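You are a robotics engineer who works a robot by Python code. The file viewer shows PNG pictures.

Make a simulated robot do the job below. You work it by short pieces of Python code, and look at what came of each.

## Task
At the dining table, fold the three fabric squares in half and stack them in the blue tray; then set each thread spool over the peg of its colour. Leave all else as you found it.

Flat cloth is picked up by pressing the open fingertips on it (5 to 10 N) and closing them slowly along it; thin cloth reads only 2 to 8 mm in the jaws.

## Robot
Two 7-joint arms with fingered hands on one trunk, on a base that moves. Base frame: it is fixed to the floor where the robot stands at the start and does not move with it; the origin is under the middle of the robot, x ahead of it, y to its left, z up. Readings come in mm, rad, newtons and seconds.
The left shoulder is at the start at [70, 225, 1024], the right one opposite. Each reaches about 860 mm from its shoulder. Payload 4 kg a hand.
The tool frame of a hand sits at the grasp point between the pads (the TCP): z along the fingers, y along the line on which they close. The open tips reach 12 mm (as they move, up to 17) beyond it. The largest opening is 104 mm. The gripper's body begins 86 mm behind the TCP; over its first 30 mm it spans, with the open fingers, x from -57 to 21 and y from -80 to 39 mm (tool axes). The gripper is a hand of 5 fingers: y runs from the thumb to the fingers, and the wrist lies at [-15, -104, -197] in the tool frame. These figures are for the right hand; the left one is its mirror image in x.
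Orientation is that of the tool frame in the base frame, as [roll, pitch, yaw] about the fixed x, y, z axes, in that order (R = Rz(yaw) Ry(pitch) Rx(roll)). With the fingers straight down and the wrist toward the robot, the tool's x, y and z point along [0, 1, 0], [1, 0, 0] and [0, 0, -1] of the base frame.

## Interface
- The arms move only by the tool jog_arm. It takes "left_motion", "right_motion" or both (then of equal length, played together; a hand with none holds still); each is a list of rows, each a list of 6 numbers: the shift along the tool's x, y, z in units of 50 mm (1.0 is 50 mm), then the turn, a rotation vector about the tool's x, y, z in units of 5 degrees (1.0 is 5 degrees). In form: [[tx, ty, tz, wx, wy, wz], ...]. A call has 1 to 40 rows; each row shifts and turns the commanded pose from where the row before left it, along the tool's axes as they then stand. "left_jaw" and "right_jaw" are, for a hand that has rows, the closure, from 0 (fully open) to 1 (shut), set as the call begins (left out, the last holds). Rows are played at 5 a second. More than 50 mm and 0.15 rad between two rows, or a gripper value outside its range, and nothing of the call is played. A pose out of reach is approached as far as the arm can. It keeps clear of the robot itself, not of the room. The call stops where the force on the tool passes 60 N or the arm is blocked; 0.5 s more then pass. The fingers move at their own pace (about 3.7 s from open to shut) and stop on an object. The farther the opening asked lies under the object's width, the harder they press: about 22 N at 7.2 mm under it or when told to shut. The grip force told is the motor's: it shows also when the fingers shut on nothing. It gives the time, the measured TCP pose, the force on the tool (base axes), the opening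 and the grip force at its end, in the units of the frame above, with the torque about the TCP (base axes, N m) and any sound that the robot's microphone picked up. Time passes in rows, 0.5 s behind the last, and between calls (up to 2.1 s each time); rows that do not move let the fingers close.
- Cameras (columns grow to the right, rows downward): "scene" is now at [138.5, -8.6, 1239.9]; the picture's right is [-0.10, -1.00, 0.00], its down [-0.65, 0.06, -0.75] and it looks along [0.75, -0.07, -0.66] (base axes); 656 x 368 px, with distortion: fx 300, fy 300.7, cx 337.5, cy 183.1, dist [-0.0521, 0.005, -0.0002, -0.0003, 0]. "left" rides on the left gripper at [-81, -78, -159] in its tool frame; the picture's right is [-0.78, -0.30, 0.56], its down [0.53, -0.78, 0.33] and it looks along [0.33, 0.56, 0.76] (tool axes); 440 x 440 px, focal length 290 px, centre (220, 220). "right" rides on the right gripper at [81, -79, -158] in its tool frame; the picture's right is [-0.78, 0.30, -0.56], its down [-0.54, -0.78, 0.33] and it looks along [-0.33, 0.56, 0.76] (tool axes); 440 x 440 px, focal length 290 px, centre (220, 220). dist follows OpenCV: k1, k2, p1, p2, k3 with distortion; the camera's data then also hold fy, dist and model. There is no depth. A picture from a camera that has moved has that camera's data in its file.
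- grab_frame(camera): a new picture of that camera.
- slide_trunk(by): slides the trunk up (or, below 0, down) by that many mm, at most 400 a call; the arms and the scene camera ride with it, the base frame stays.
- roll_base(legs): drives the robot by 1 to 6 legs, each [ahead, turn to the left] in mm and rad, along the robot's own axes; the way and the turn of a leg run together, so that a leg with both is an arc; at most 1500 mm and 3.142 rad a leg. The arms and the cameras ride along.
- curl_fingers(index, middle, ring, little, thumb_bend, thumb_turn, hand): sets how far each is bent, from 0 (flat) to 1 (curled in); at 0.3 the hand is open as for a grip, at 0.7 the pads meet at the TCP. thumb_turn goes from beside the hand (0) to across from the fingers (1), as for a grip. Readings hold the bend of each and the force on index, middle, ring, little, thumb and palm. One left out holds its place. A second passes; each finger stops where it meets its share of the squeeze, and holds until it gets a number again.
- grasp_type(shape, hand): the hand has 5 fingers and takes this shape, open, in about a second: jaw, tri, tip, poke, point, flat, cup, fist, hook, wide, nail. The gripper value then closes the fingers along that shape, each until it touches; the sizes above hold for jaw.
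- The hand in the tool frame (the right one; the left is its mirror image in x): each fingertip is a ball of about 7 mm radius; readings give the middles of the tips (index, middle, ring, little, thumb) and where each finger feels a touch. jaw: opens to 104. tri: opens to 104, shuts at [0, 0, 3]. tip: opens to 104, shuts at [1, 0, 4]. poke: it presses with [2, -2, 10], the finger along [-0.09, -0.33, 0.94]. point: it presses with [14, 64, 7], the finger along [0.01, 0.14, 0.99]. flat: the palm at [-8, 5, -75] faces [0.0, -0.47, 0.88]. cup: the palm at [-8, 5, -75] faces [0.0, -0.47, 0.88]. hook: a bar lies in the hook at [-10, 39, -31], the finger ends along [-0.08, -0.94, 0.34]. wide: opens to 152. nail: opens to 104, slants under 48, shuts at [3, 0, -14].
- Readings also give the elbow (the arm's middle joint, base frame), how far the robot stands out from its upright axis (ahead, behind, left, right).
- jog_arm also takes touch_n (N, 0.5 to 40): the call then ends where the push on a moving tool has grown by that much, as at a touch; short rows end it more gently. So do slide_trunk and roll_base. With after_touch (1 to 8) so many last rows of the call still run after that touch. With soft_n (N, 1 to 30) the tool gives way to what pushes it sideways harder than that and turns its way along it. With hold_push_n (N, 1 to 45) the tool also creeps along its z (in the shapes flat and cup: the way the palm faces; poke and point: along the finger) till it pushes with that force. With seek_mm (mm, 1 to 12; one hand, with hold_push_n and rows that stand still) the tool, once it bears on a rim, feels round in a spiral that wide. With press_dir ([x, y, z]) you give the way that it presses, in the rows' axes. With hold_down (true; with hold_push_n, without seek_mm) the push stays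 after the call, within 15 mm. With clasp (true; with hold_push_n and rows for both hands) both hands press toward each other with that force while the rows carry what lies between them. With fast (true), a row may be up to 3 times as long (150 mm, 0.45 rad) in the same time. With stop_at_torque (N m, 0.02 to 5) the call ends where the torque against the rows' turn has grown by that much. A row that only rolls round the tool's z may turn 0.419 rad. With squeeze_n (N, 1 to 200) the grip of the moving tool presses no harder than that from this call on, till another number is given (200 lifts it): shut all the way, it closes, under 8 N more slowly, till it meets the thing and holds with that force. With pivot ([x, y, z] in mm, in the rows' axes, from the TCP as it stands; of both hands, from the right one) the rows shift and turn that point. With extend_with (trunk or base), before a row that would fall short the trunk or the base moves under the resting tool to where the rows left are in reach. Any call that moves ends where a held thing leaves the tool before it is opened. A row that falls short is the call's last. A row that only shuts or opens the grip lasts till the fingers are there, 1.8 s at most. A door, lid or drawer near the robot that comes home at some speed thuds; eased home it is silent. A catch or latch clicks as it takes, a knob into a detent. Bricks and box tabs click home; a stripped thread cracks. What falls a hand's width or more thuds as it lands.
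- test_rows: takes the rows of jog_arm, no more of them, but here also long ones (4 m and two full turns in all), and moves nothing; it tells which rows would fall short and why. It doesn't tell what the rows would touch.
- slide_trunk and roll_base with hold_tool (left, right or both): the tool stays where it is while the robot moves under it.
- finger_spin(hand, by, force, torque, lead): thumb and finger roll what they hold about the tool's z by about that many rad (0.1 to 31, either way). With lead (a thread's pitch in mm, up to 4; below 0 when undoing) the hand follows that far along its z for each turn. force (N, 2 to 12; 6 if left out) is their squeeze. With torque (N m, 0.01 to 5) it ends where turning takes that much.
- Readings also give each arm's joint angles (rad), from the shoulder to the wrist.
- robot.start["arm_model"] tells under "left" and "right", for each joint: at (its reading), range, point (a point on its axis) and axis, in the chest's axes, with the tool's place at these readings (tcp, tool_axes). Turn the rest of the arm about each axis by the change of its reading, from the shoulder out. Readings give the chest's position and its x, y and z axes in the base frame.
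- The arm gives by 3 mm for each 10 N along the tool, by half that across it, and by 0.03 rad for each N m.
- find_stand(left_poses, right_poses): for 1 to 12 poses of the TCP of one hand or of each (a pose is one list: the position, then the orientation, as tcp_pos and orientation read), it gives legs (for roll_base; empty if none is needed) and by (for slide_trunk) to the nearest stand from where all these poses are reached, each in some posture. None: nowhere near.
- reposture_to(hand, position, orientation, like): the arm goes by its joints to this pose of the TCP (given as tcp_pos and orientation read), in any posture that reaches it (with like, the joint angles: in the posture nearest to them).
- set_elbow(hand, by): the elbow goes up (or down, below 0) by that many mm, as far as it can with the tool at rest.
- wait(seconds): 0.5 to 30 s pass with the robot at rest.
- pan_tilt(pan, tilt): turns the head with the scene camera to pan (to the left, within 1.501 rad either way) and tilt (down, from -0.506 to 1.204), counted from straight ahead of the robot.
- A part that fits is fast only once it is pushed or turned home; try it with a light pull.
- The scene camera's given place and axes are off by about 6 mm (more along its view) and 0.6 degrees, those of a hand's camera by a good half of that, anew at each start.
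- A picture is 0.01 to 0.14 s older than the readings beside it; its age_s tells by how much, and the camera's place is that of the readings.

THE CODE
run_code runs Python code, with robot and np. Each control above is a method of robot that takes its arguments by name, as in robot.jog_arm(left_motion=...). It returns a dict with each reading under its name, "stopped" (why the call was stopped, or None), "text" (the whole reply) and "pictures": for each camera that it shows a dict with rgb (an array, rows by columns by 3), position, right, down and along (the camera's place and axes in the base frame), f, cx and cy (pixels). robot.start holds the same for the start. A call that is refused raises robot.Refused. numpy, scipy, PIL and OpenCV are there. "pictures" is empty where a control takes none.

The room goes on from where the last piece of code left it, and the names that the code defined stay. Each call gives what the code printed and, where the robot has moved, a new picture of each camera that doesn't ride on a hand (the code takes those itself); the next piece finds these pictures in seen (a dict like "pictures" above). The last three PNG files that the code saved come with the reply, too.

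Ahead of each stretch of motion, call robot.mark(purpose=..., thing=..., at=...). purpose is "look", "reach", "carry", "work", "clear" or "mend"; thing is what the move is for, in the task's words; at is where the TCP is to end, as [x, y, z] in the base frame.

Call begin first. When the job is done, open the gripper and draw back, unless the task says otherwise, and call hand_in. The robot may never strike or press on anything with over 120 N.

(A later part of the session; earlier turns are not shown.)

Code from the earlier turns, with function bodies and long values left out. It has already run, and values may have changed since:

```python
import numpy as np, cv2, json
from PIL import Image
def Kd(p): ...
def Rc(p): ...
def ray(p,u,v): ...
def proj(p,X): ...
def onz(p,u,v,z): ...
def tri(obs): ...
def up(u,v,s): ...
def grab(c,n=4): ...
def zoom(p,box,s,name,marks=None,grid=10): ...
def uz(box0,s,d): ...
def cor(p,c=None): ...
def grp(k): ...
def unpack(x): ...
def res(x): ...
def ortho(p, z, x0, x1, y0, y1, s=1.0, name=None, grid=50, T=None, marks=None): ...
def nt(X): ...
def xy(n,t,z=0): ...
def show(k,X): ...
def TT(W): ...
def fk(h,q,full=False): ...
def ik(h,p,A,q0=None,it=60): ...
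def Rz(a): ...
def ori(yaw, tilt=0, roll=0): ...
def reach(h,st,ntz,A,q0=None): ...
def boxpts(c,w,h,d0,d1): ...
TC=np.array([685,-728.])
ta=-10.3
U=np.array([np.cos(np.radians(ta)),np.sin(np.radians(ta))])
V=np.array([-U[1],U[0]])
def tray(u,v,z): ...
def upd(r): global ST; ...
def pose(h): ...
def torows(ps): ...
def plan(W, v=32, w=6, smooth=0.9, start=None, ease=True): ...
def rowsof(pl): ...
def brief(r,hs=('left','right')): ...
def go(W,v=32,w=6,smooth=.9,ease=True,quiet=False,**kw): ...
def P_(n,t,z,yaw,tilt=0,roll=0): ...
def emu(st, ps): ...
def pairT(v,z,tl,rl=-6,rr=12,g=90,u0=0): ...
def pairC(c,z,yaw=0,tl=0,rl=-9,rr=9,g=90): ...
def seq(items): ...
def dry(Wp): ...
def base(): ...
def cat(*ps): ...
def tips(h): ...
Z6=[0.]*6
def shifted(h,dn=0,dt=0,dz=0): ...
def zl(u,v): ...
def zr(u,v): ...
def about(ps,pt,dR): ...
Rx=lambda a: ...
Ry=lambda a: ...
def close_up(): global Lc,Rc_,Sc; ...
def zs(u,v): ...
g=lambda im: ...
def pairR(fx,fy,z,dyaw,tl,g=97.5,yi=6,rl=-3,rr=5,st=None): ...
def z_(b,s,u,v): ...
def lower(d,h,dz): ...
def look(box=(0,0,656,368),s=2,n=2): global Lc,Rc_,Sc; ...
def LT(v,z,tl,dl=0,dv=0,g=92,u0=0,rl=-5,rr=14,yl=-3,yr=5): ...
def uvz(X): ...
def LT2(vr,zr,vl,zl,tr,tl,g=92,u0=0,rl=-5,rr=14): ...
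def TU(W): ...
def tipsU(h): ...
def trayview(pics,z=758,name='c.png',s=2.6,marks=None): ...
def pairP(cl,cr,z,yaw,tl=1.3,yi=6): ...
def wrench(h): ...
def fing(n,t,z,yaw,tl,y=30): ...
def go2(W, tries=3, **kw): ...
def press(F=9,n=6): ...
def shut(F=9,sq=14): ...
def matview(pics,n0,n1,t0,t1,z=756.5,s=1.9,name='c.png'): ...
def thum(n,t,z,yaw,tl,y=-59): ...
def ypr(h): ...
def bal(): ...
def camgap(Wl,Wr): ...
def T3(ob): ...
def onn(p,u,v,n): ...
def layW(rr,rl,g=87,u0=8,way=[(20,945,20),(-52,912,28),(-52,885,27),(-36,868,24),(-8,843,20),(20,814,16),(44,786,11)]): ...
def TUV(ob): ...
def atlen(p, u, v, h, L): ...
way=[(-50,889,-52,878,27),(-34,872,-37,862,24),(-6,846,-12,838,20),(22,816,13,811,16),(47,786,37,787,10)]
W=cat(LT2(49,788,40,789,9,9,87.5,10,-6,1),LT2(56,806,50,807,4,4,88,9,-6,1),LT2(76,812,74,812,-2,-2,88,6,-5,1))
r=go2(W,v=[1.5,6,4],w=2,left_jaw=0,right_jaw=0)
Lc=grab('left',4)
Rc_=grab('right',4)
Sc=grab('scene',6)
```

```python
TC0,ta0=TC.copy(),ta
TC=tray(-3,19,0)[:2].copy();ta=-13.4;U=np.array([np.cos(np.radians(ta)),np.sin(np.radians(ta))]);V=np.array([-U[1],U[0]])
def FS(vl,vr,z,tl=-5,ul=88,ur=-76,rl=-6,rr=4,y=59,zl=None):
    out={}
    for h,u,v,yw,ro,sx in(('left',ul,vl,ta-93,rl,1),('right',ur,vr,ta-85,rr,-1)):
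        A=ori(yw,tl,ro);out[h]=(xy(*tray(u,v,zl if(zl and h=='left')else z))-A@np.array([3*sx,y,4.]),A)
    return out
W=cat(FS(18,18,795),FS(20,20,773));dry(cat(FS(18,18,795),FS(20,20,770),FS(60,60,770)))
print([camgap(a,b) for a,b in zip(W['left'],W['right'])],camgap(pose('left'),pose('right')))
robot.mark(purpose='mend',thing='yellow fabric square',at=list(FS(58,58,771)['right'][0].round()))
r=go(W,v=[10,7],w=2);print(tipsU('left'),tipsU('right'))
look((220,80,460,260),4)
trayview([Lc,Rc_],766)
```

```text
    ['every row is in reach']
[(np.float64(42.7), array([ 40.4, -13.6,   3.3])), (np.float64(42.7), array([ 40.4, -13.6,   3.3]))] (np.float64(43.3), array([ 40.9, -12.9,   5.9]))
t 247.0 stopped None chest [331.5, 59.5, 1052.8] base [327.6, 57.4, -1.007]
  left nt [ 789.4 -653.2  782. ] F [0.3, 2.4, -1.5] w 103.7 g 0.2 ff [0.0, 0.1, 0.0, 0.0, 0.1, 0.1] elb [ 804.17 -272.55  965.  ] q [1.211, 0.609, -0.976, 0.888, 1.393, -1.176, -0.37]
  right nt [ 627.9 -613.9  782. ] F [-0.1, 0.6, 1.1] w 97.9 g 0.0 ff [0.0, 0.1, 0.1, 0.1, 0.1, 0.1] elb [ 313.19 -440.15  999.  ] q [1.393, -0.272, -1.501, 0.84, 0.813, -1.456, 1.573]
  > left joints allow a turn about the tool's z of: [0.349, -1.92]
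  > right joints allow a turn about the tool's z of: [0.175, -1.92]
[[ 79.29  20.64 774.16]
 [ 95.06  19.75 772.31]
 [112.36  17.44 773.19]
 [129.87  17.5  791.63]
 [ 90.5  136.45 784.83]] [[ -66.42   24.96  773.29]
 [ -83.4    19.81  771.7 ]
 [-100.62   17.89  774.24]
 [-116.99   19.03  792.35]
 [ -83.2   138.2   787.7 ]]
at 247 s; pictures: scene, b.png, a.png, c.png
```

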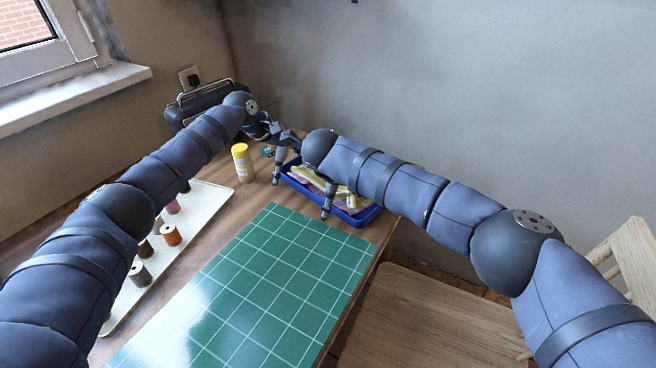

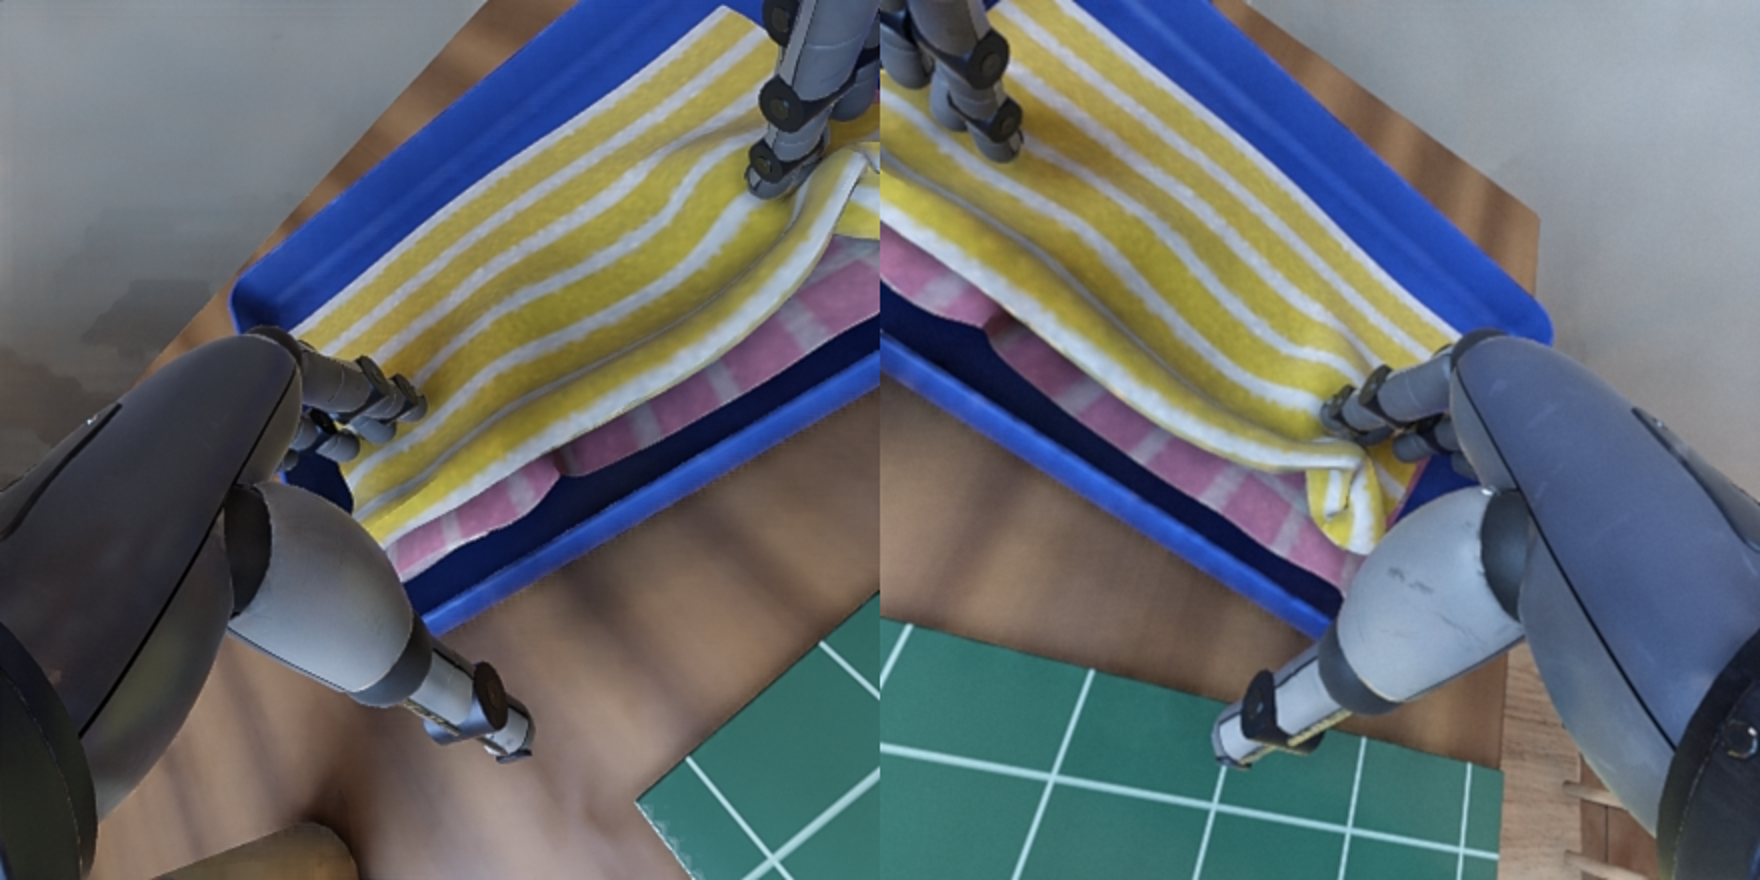

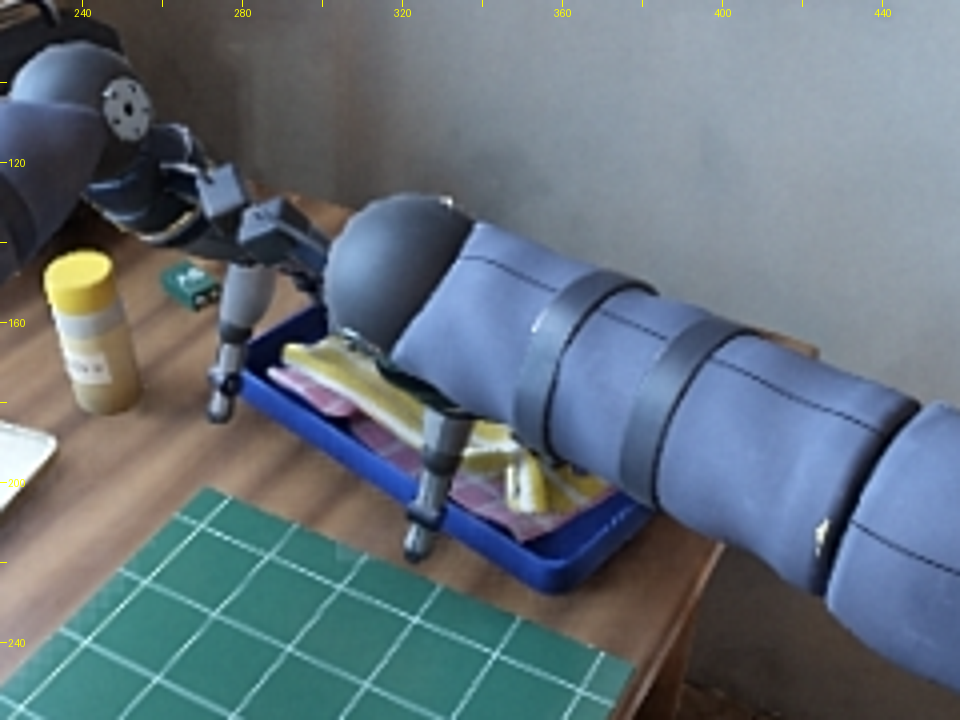

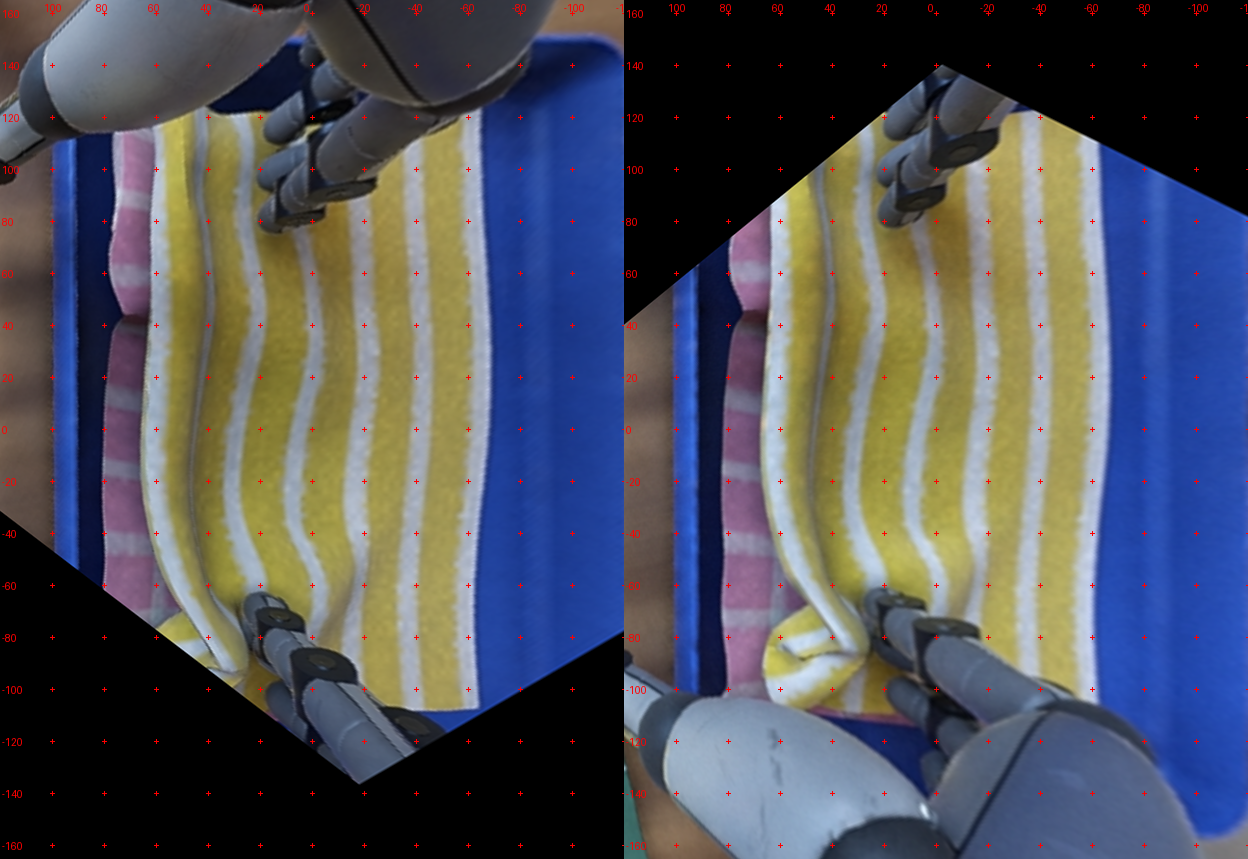

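```python
r=upd(robot.jog_arm(left_motion=[Z6]*7,right_motion=[Z6]*7,hold_push_n=2));brief(r);print(tipsU('left')[:3],tipsU('right')[:3])
```

```text
t 248.8 stopped None chest [331.1, 59.8, 1052.9] base [327.6, 57.4, -1.007]
  left nt [ 788.9 -651.8  774.3] F [-0.1, 2.6, 2.0] w 103.7 g 0.1 ff [0.0, 0.0, 0.0, 0.0, 0.0, 0.0] elb [ 804.14 -269.39  960.  ] q [1.192, 0.613, -0.972, 0.895, 1.391, -1.159, -0.374]
  right nt [ 627.6 -613.2  779.5] F [0.4, -0.2, 1.0] w 97.9 g 0.1 ff [0.0, 0.0, 0.0, 0.1, 0.0, 0.1] elb [ 312.54 -438.89  998.  ] q [1.388, -0.272, -1.503, 0.84, 0.81, -1.454, 1.574]
  > left_mean force: [0.25, 2.51, -0.48]
  > right_mean force: [0.31, 0.09, 0.81]
  > left joints allow a turn about the tool's z of: [0.349, -1.92]
  > right joints allow a turn about the tool's z of: [0.175, -1.92]
[[ 78.47  21.87 766.74]
 [ 94.24  20.96 764.91]
 [111.55  18.65 765.84]] [[ -66.83   25.49  770.9 ]
 [ -83.8    20.33  769.32]
 [-101.03   18.39  771.86]]
at 249 s; pictures: scene
```

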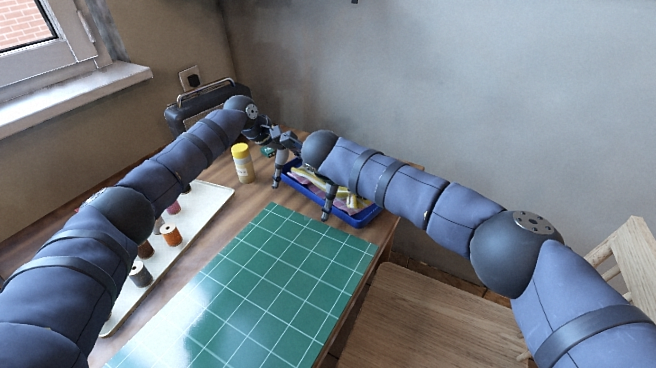

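```python
def sh(h,du=0,dv=0,dz=0): d=du*U+dv*V;return shifted(h,d[0],d[1],dz)
r=go(cat({'left':sh('left',0,0,.5),'right':sh('right',0,1,-3.7)},{'left':sh('left',0,18,.5),'right':sh('right',0,18,-3.7)}),v=[2,3.5]);print(tipsU('left')[:3],tipsU('right')[:3])
look((220,80,460,260),4)
trayview([Lc,Rc_],766)
```

```text
t 251.1 stopped None chest [331.1, 59.5, 1052.8] base [327.6, 57.4, -1.007]
  left nt [ 792.8 -634.6  774.7] F [0.3, 0.2, 1.0] w 104.0 g 0.0 ff [0.1, 0.1, 0.1, 0.0, 0.1, 0.0] elb [ 818.19 -251.85  956.  ] q [1.157, 0.677, -0.962, 0.998, 1.395, -1.164, -0.335]
  right nt [ 631.9 -595.7  775.3] F [-0.6, 1.5, 0.3] w 98.6 g 0.1 ff [0.0, 0.1, 0.0, 0.0, 0.1, 0.0] elb [ 312.85 -437.94  993.  ] q [1.374, -0.274, -1.508, 0.894, 0.794, -1.484, 1.62]
  > left joints allow a turn about the tool's z of: [0.524, -2.094]
  > right joints allow a turn about the tool's z of: [0.175, -2.094]
[[ 78.22  39.54 767.15]
 [ 93.99  38.63 765.29]
 [111.3   36.32 766.19]] [[ -67.12   39.21  767.15]
 [ -84.52   38.16  765.44]
 [-100.83   36.43  767.66]]
at 251 s; pictures: scene, b.png, a.png, c.png
```

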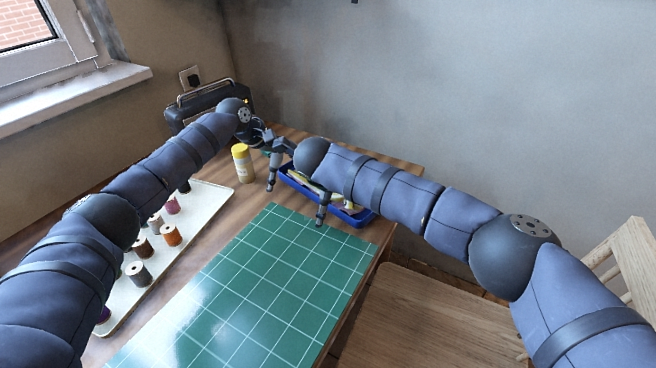

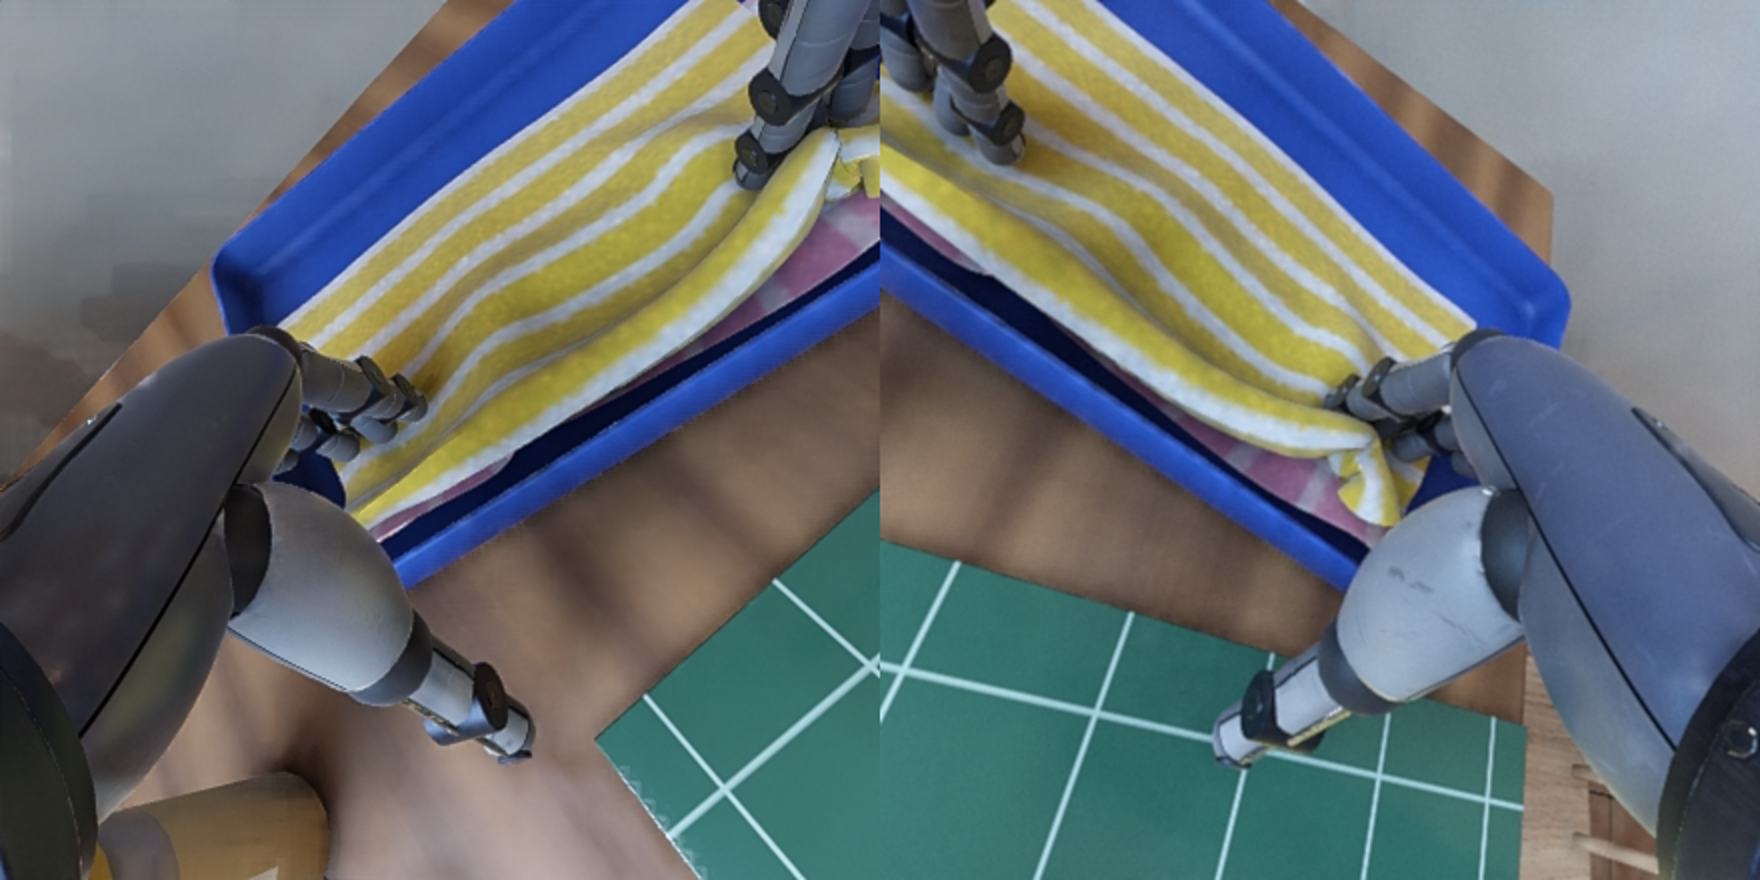

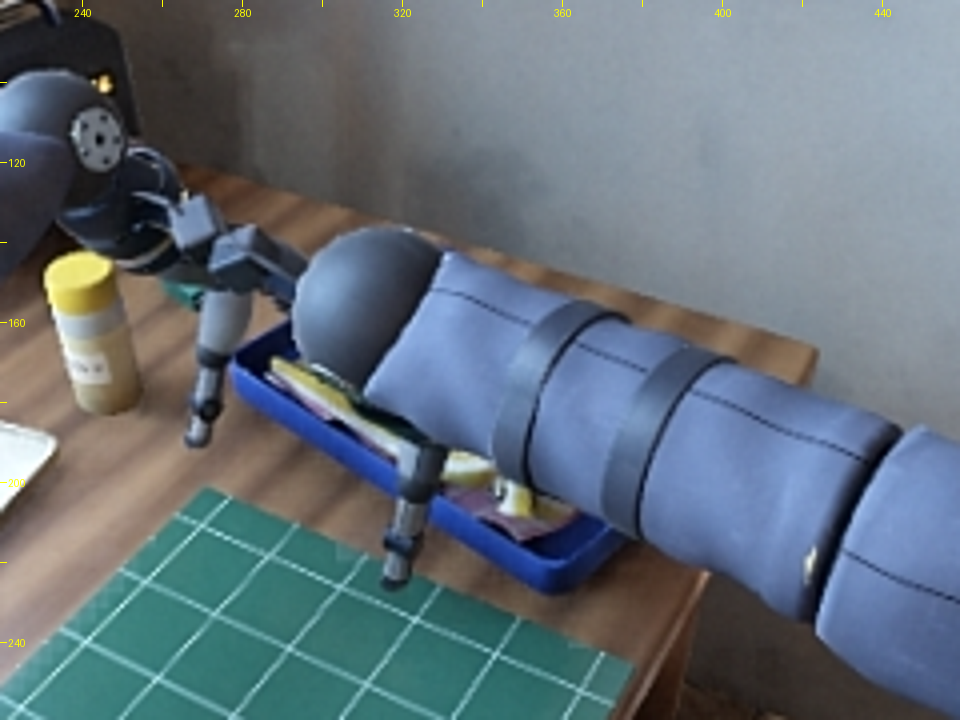

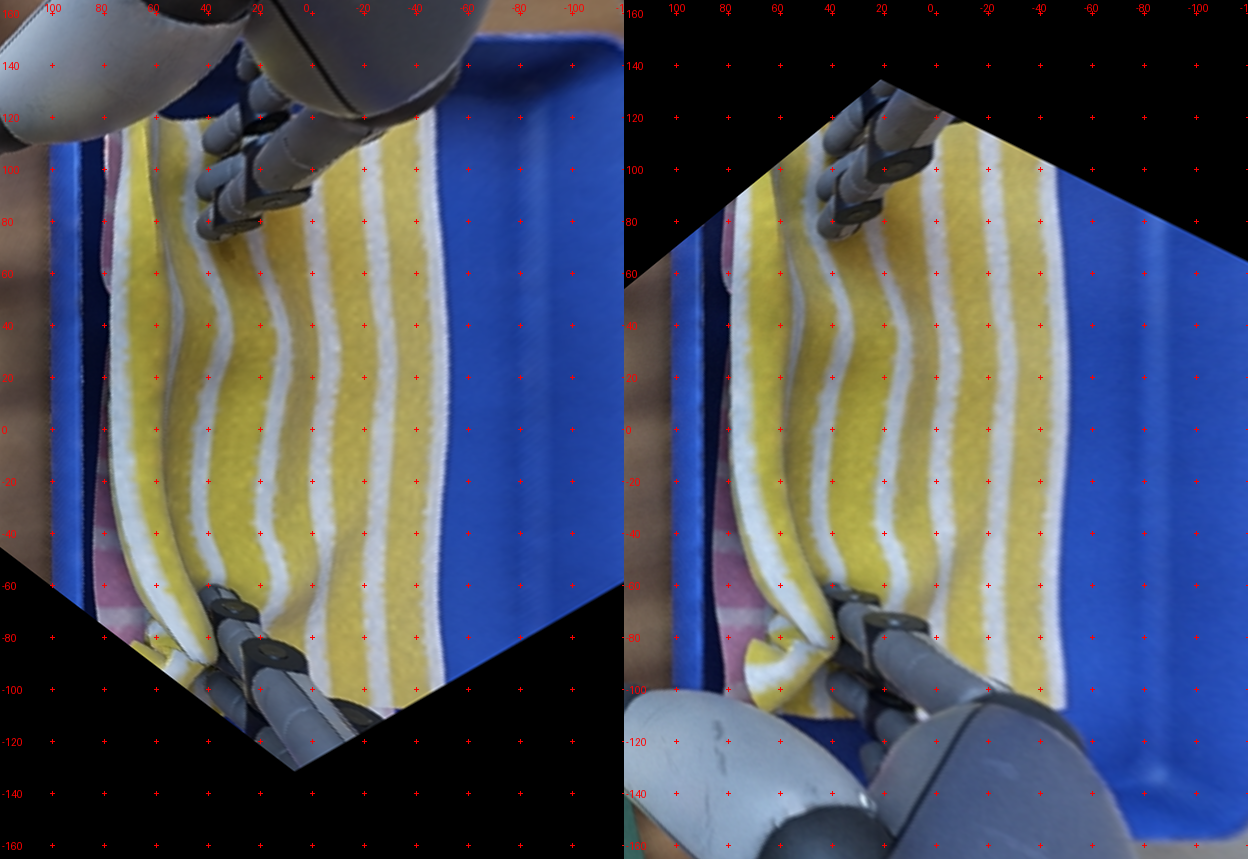

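```python
Lprev,Rprev=Lc,Rc_
r=go(cat({'left':sh('left',0,-21,-.2),'right':sh('right',0,-21,-.3)}),v=4.5);print(tipsU('left')[:3],tipsU('right')[:3])
look((220,80,460,260),4)
trayview([Lc,Rc_],766)
```

```text
t 252.9 stopped None chest [331.0, 59.8, 1052.8] base [327.6, 57.4, -1.007]
  left nt [ 788.5 -654.7  774.7] F [-0.6, 2.6, 2.4] w 104.0 g 0.1 ff [0.0, 0.1, 0.0, 0.1, 0.0, 0.0] elb [ 801.96 -272.89  961.  ] q [1.197, 0.6, -0.965, 0.876, 1.384, -1.162, -0.38]
  right nt [ 626.8 -615.9  775.9] F [-1.8, 1.9, 0.4] w 98.9 g 0.0 ff [0.0, 0.1, 0.1, 0.1, 0.0, 0.0] elb [ 313.8  -438.25  995.  ] q [1.379, -0.274, -1.496, 0.826, 0.796, -1.445, 1.564]
  > left joints allow a turn about the tool's z of: [0.349, -1.92]
  > right joints allow a turn about the tool's z of: [0.175, -1.92]
[[ 78.74  18.94 767.14]
 [ 95.51  16.73 764.7 ]
 [111.82  15.72 766.24]] [[ -67.44   18.37  767.75]
 [ -84.38   16.98  765.74]
 [-101.15   15.59  768.26]]
at 253 s; pictures: scene, b.png, a.png, c.png
```

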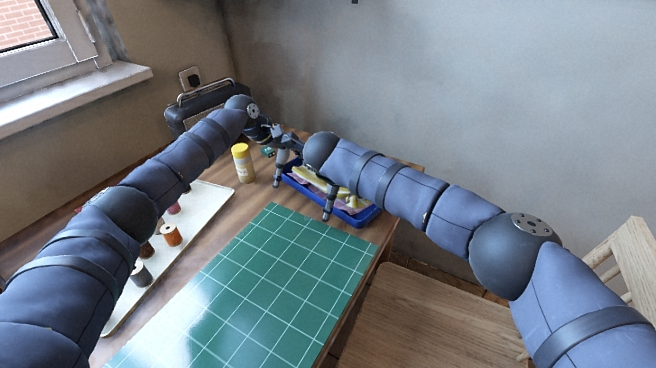

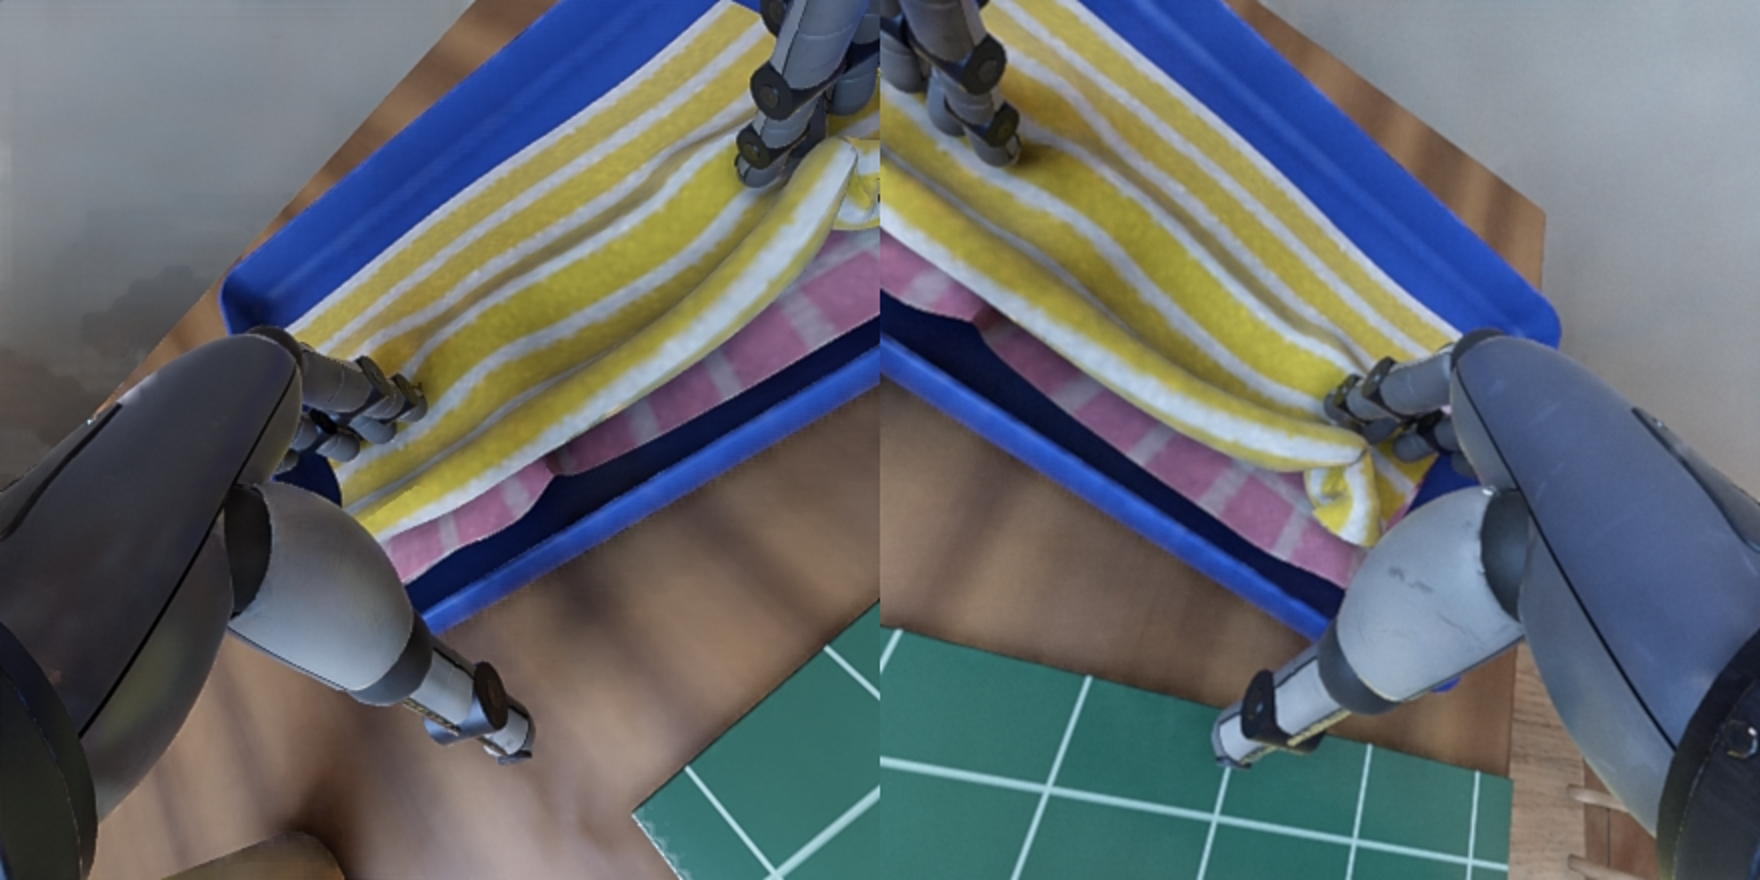

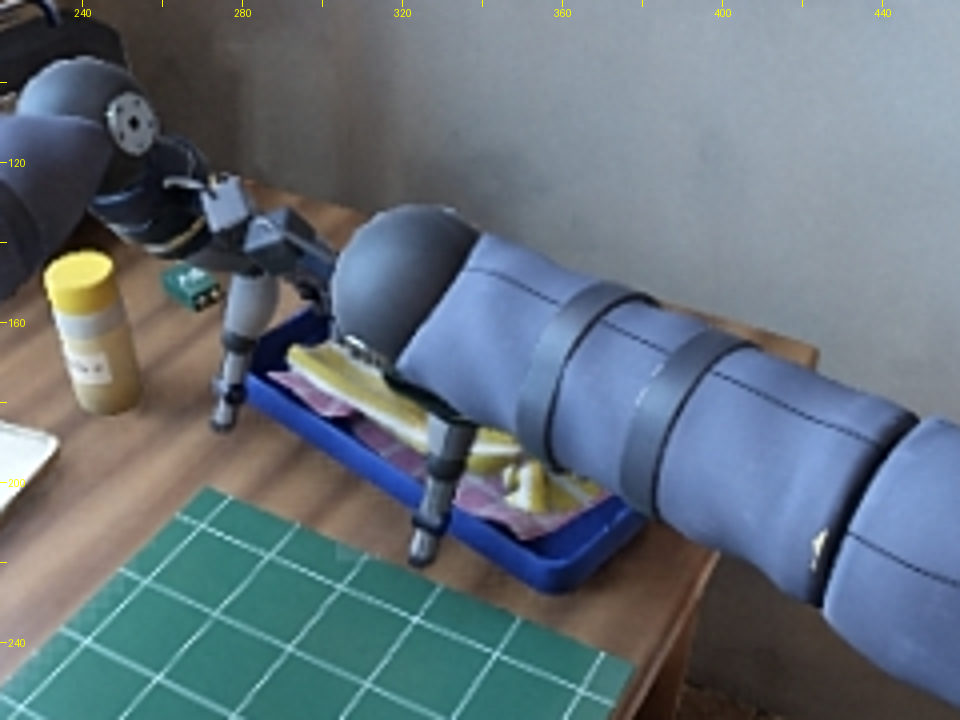

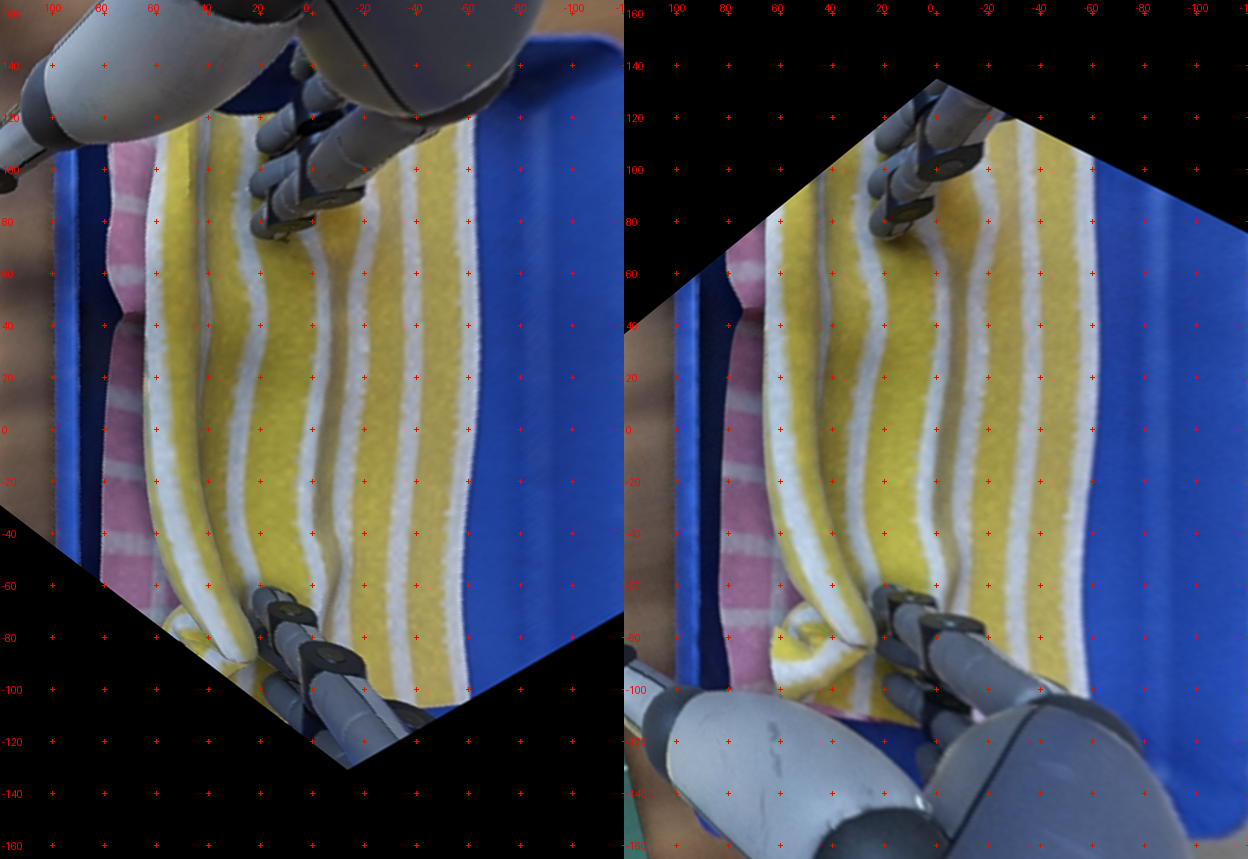

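```python
def PT(ul,vl,zl,ur,vr,zr,tl=0,rl=-3,rr=1,yl=-3,yr=4): return {'left':P_(*tray(ul,vl,zl),ta-90+yl,tl,rl),'right':P_(*tray(ur,vr,zr),ta-90+yr,tl,rr)}
robot.mark(purpose='mend',thing='yellow fabric square',at=list(xy(*tray(-90,48,779)).round()))
W1=cat({h:shifted(h,0,0,27) for h in('left','right')})
W2=cat(PT(90,66,808,-86,66,808,-3,-5,3),PT(92,50,806,-90,50,806,-1))
dry(cat(PT(92,50,806,-90,50,806,-1),PT(92,50,779,-90,50,779,-1)));print([camgap(a,b)[0] for a,b in zip(W2['left'],W2['right'])])
r=go2(W1,v=14)
r=go2(W2,v=4,w=2,left_jaw=1-46/104,right_jaw=1-46/104);brief(r);print(tipsU('left'),tipsU('right'))
look((220,80,460,260),4)
trayview([Lc,Rc_],780)
```

```text
['every row is in reach']
[np.float64(45.6), np.float64(41.0)]
t 256.5 stopped None chest [331.4, 59.4, 1052.8] base [327.6, 57.4, -1.007]
  left nt [ 786.5 -681.8  805.4] F [-0.1, 1.3, -0.3] w 46.6 g 0.1 ff [0.0, 0.0, 0.0, 0.0, 0.0, 0.0] elb [ 791.68 -288.49  974.  ] q [1.255, 0.553, -0.948, 0.822, 1.354, -1.145, -0.41]
  right nt [ 609.4 -639.7  805.2] F [-0.7, 1.0, -0.4] w 45.6 g 0.1 ff [0.0, 0.1, 0.1, 0.0, 0.0, 0.0] elb [ 311.31 -442.7  1011.  ] q [1.431, -0.265, -1.492, 0.815, 0.771, -1.501, 1.522]
  > left joints allow a turn about the tool's z of: [0.349, -1.92]
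  > right joints allow a turn about the tool's z of: [0.175, -1.92]
[[ 84.05  20.02 800.86]
 [101.47  18.83 799.66]
 [117.31  16.69 803.22]
 [133.14  13.96 814.18]
 [ 93.86  81.87 802.64]] [[ -81.12   19.97  800.25]
 [ -99.22   19.15  800.71]
 [-114.85   16.84  803.39]
 [-131.14   13.97  815.74]
 [ -92.05   81.03  802.91]]
at 256 s; pictures: scene, b.png, a.png, c.png
```

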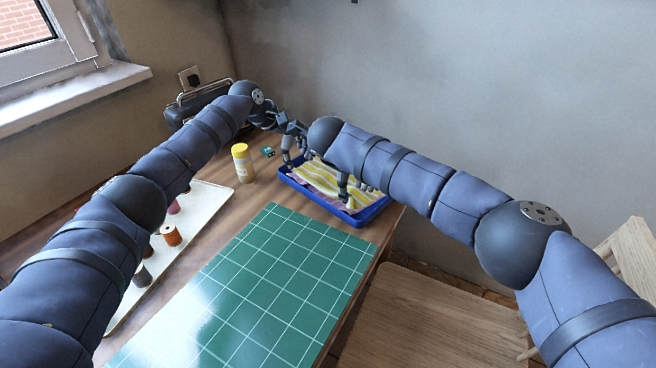

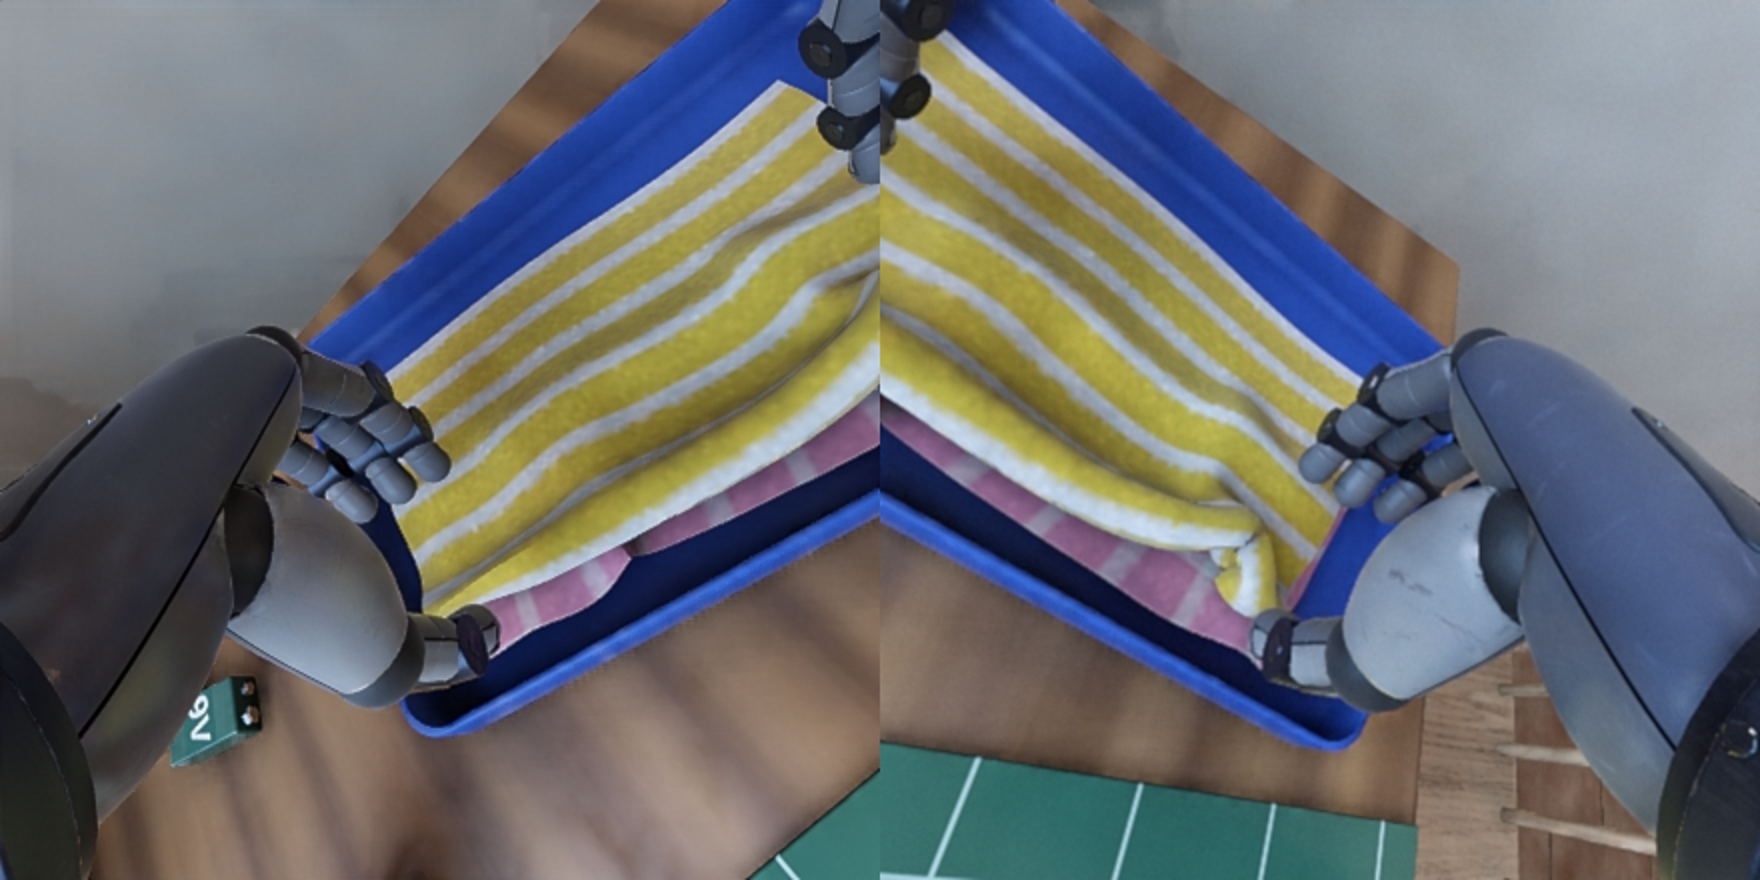

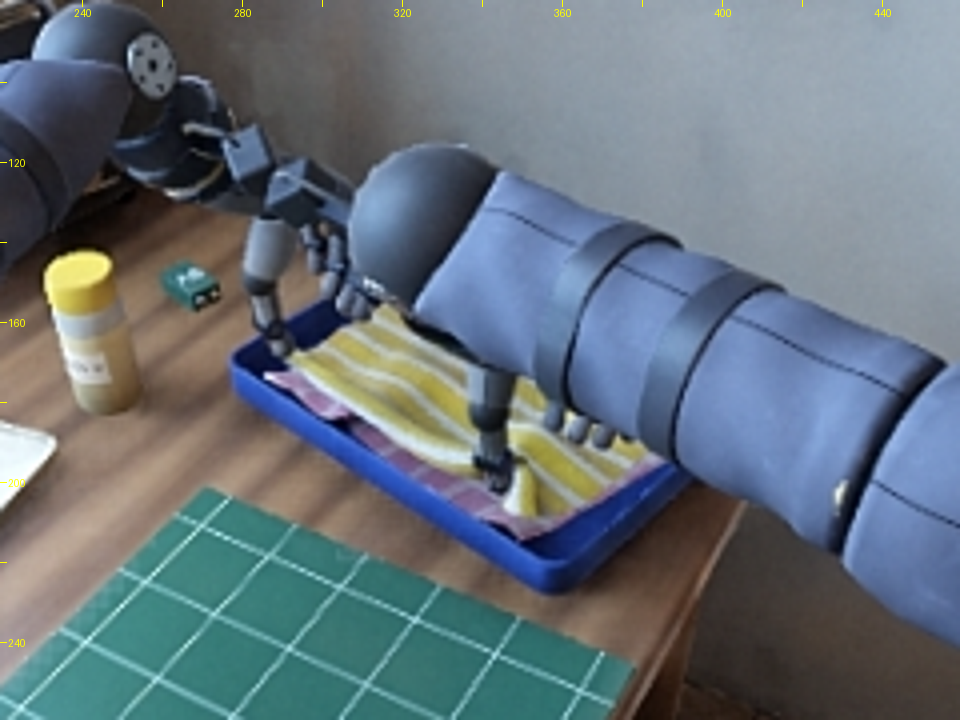

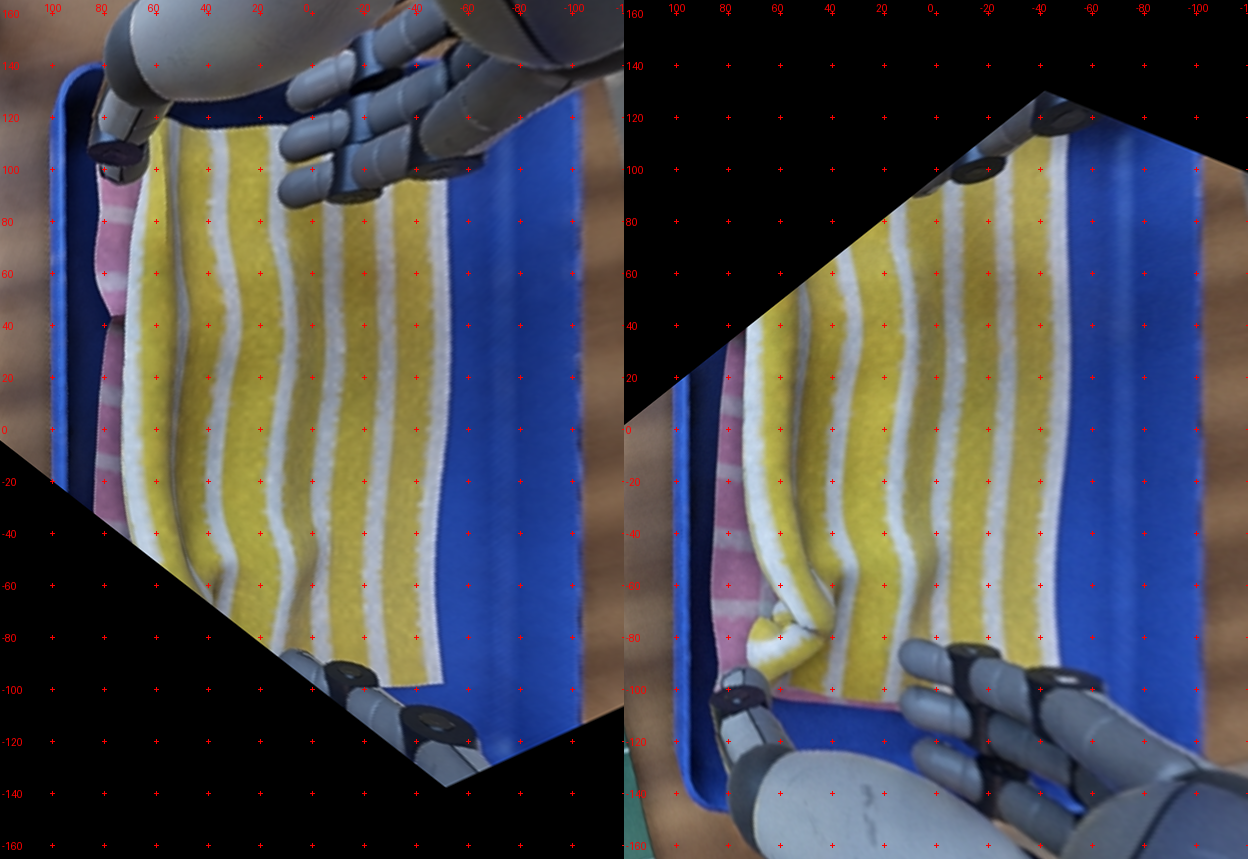

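```python
W=cat(PT(92,49,797,-70,49,797,-1,-7,6),PT(92,48.5,781.5,-70,48.5,776.5,-1,-7,6));print([camgap(a,b)[0] for a,b in zip(W['left'],W['right'])]);dry(W)
r=go(W,v=6,w=2);print(tipsU('left'),tipsU('right'))
look((220,80,460,260),4)
trayview([Lc,Rc_],778)
```

```text
[np.float64(46.5), np.float64(47.0)]
    ['every row is in reach']
t 258.5 stopped None chest [331.4, 59.4, 1052.9] base [327.6, 57.4, -1.007]
  left nt [ 786.4 -682.7  781.6] F [-1.1, 1.5, -1.6] w 46.6 g 0.1 ff [0.0, 0.0, 0.1, 0.1, 0.1, 0.1] elb [ 782.57 -293.96  966.  ] q [1.229, 0.517, -0.913, 0.717, 1.405, -1.129, -0.49]
  right nt [ 628.6 -645.1  776.5] F [-0.5, 0.5, -1.3] w 45.6 g 0.1 ff [0.0, 0.0, 0.0, 0.0, 0.1, 0.1] elb [ 317.88 -435.36  997.  ] q [1.388, -0.293, -1.534, 0.754, 0.75, -1.37, 1.587]
  > left joints allow a turn about the tool's z of: [0.175, -1.745]
  > right joints allow a turn about the tool's z of: [0.0, -1.92]
[[ 83.95  19.07 777.8 ]
 [100.38  17.03 775.3 ]
 [117.3   15.78 778.1 ]
 [133.78  13.14 788.08]
 [ 93.78  80.93 778.49]] [[ -60.86   19.19  772.5 ]
 [ -78.93   18.38  771.44]
 [ -94.74   16.1   772.8 ]
 [-112.01   13.31  783.75]
 [ -71.92   80.28  773.85]]
at 259 s; pictures: scene, b.png, a.png, c.png
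```

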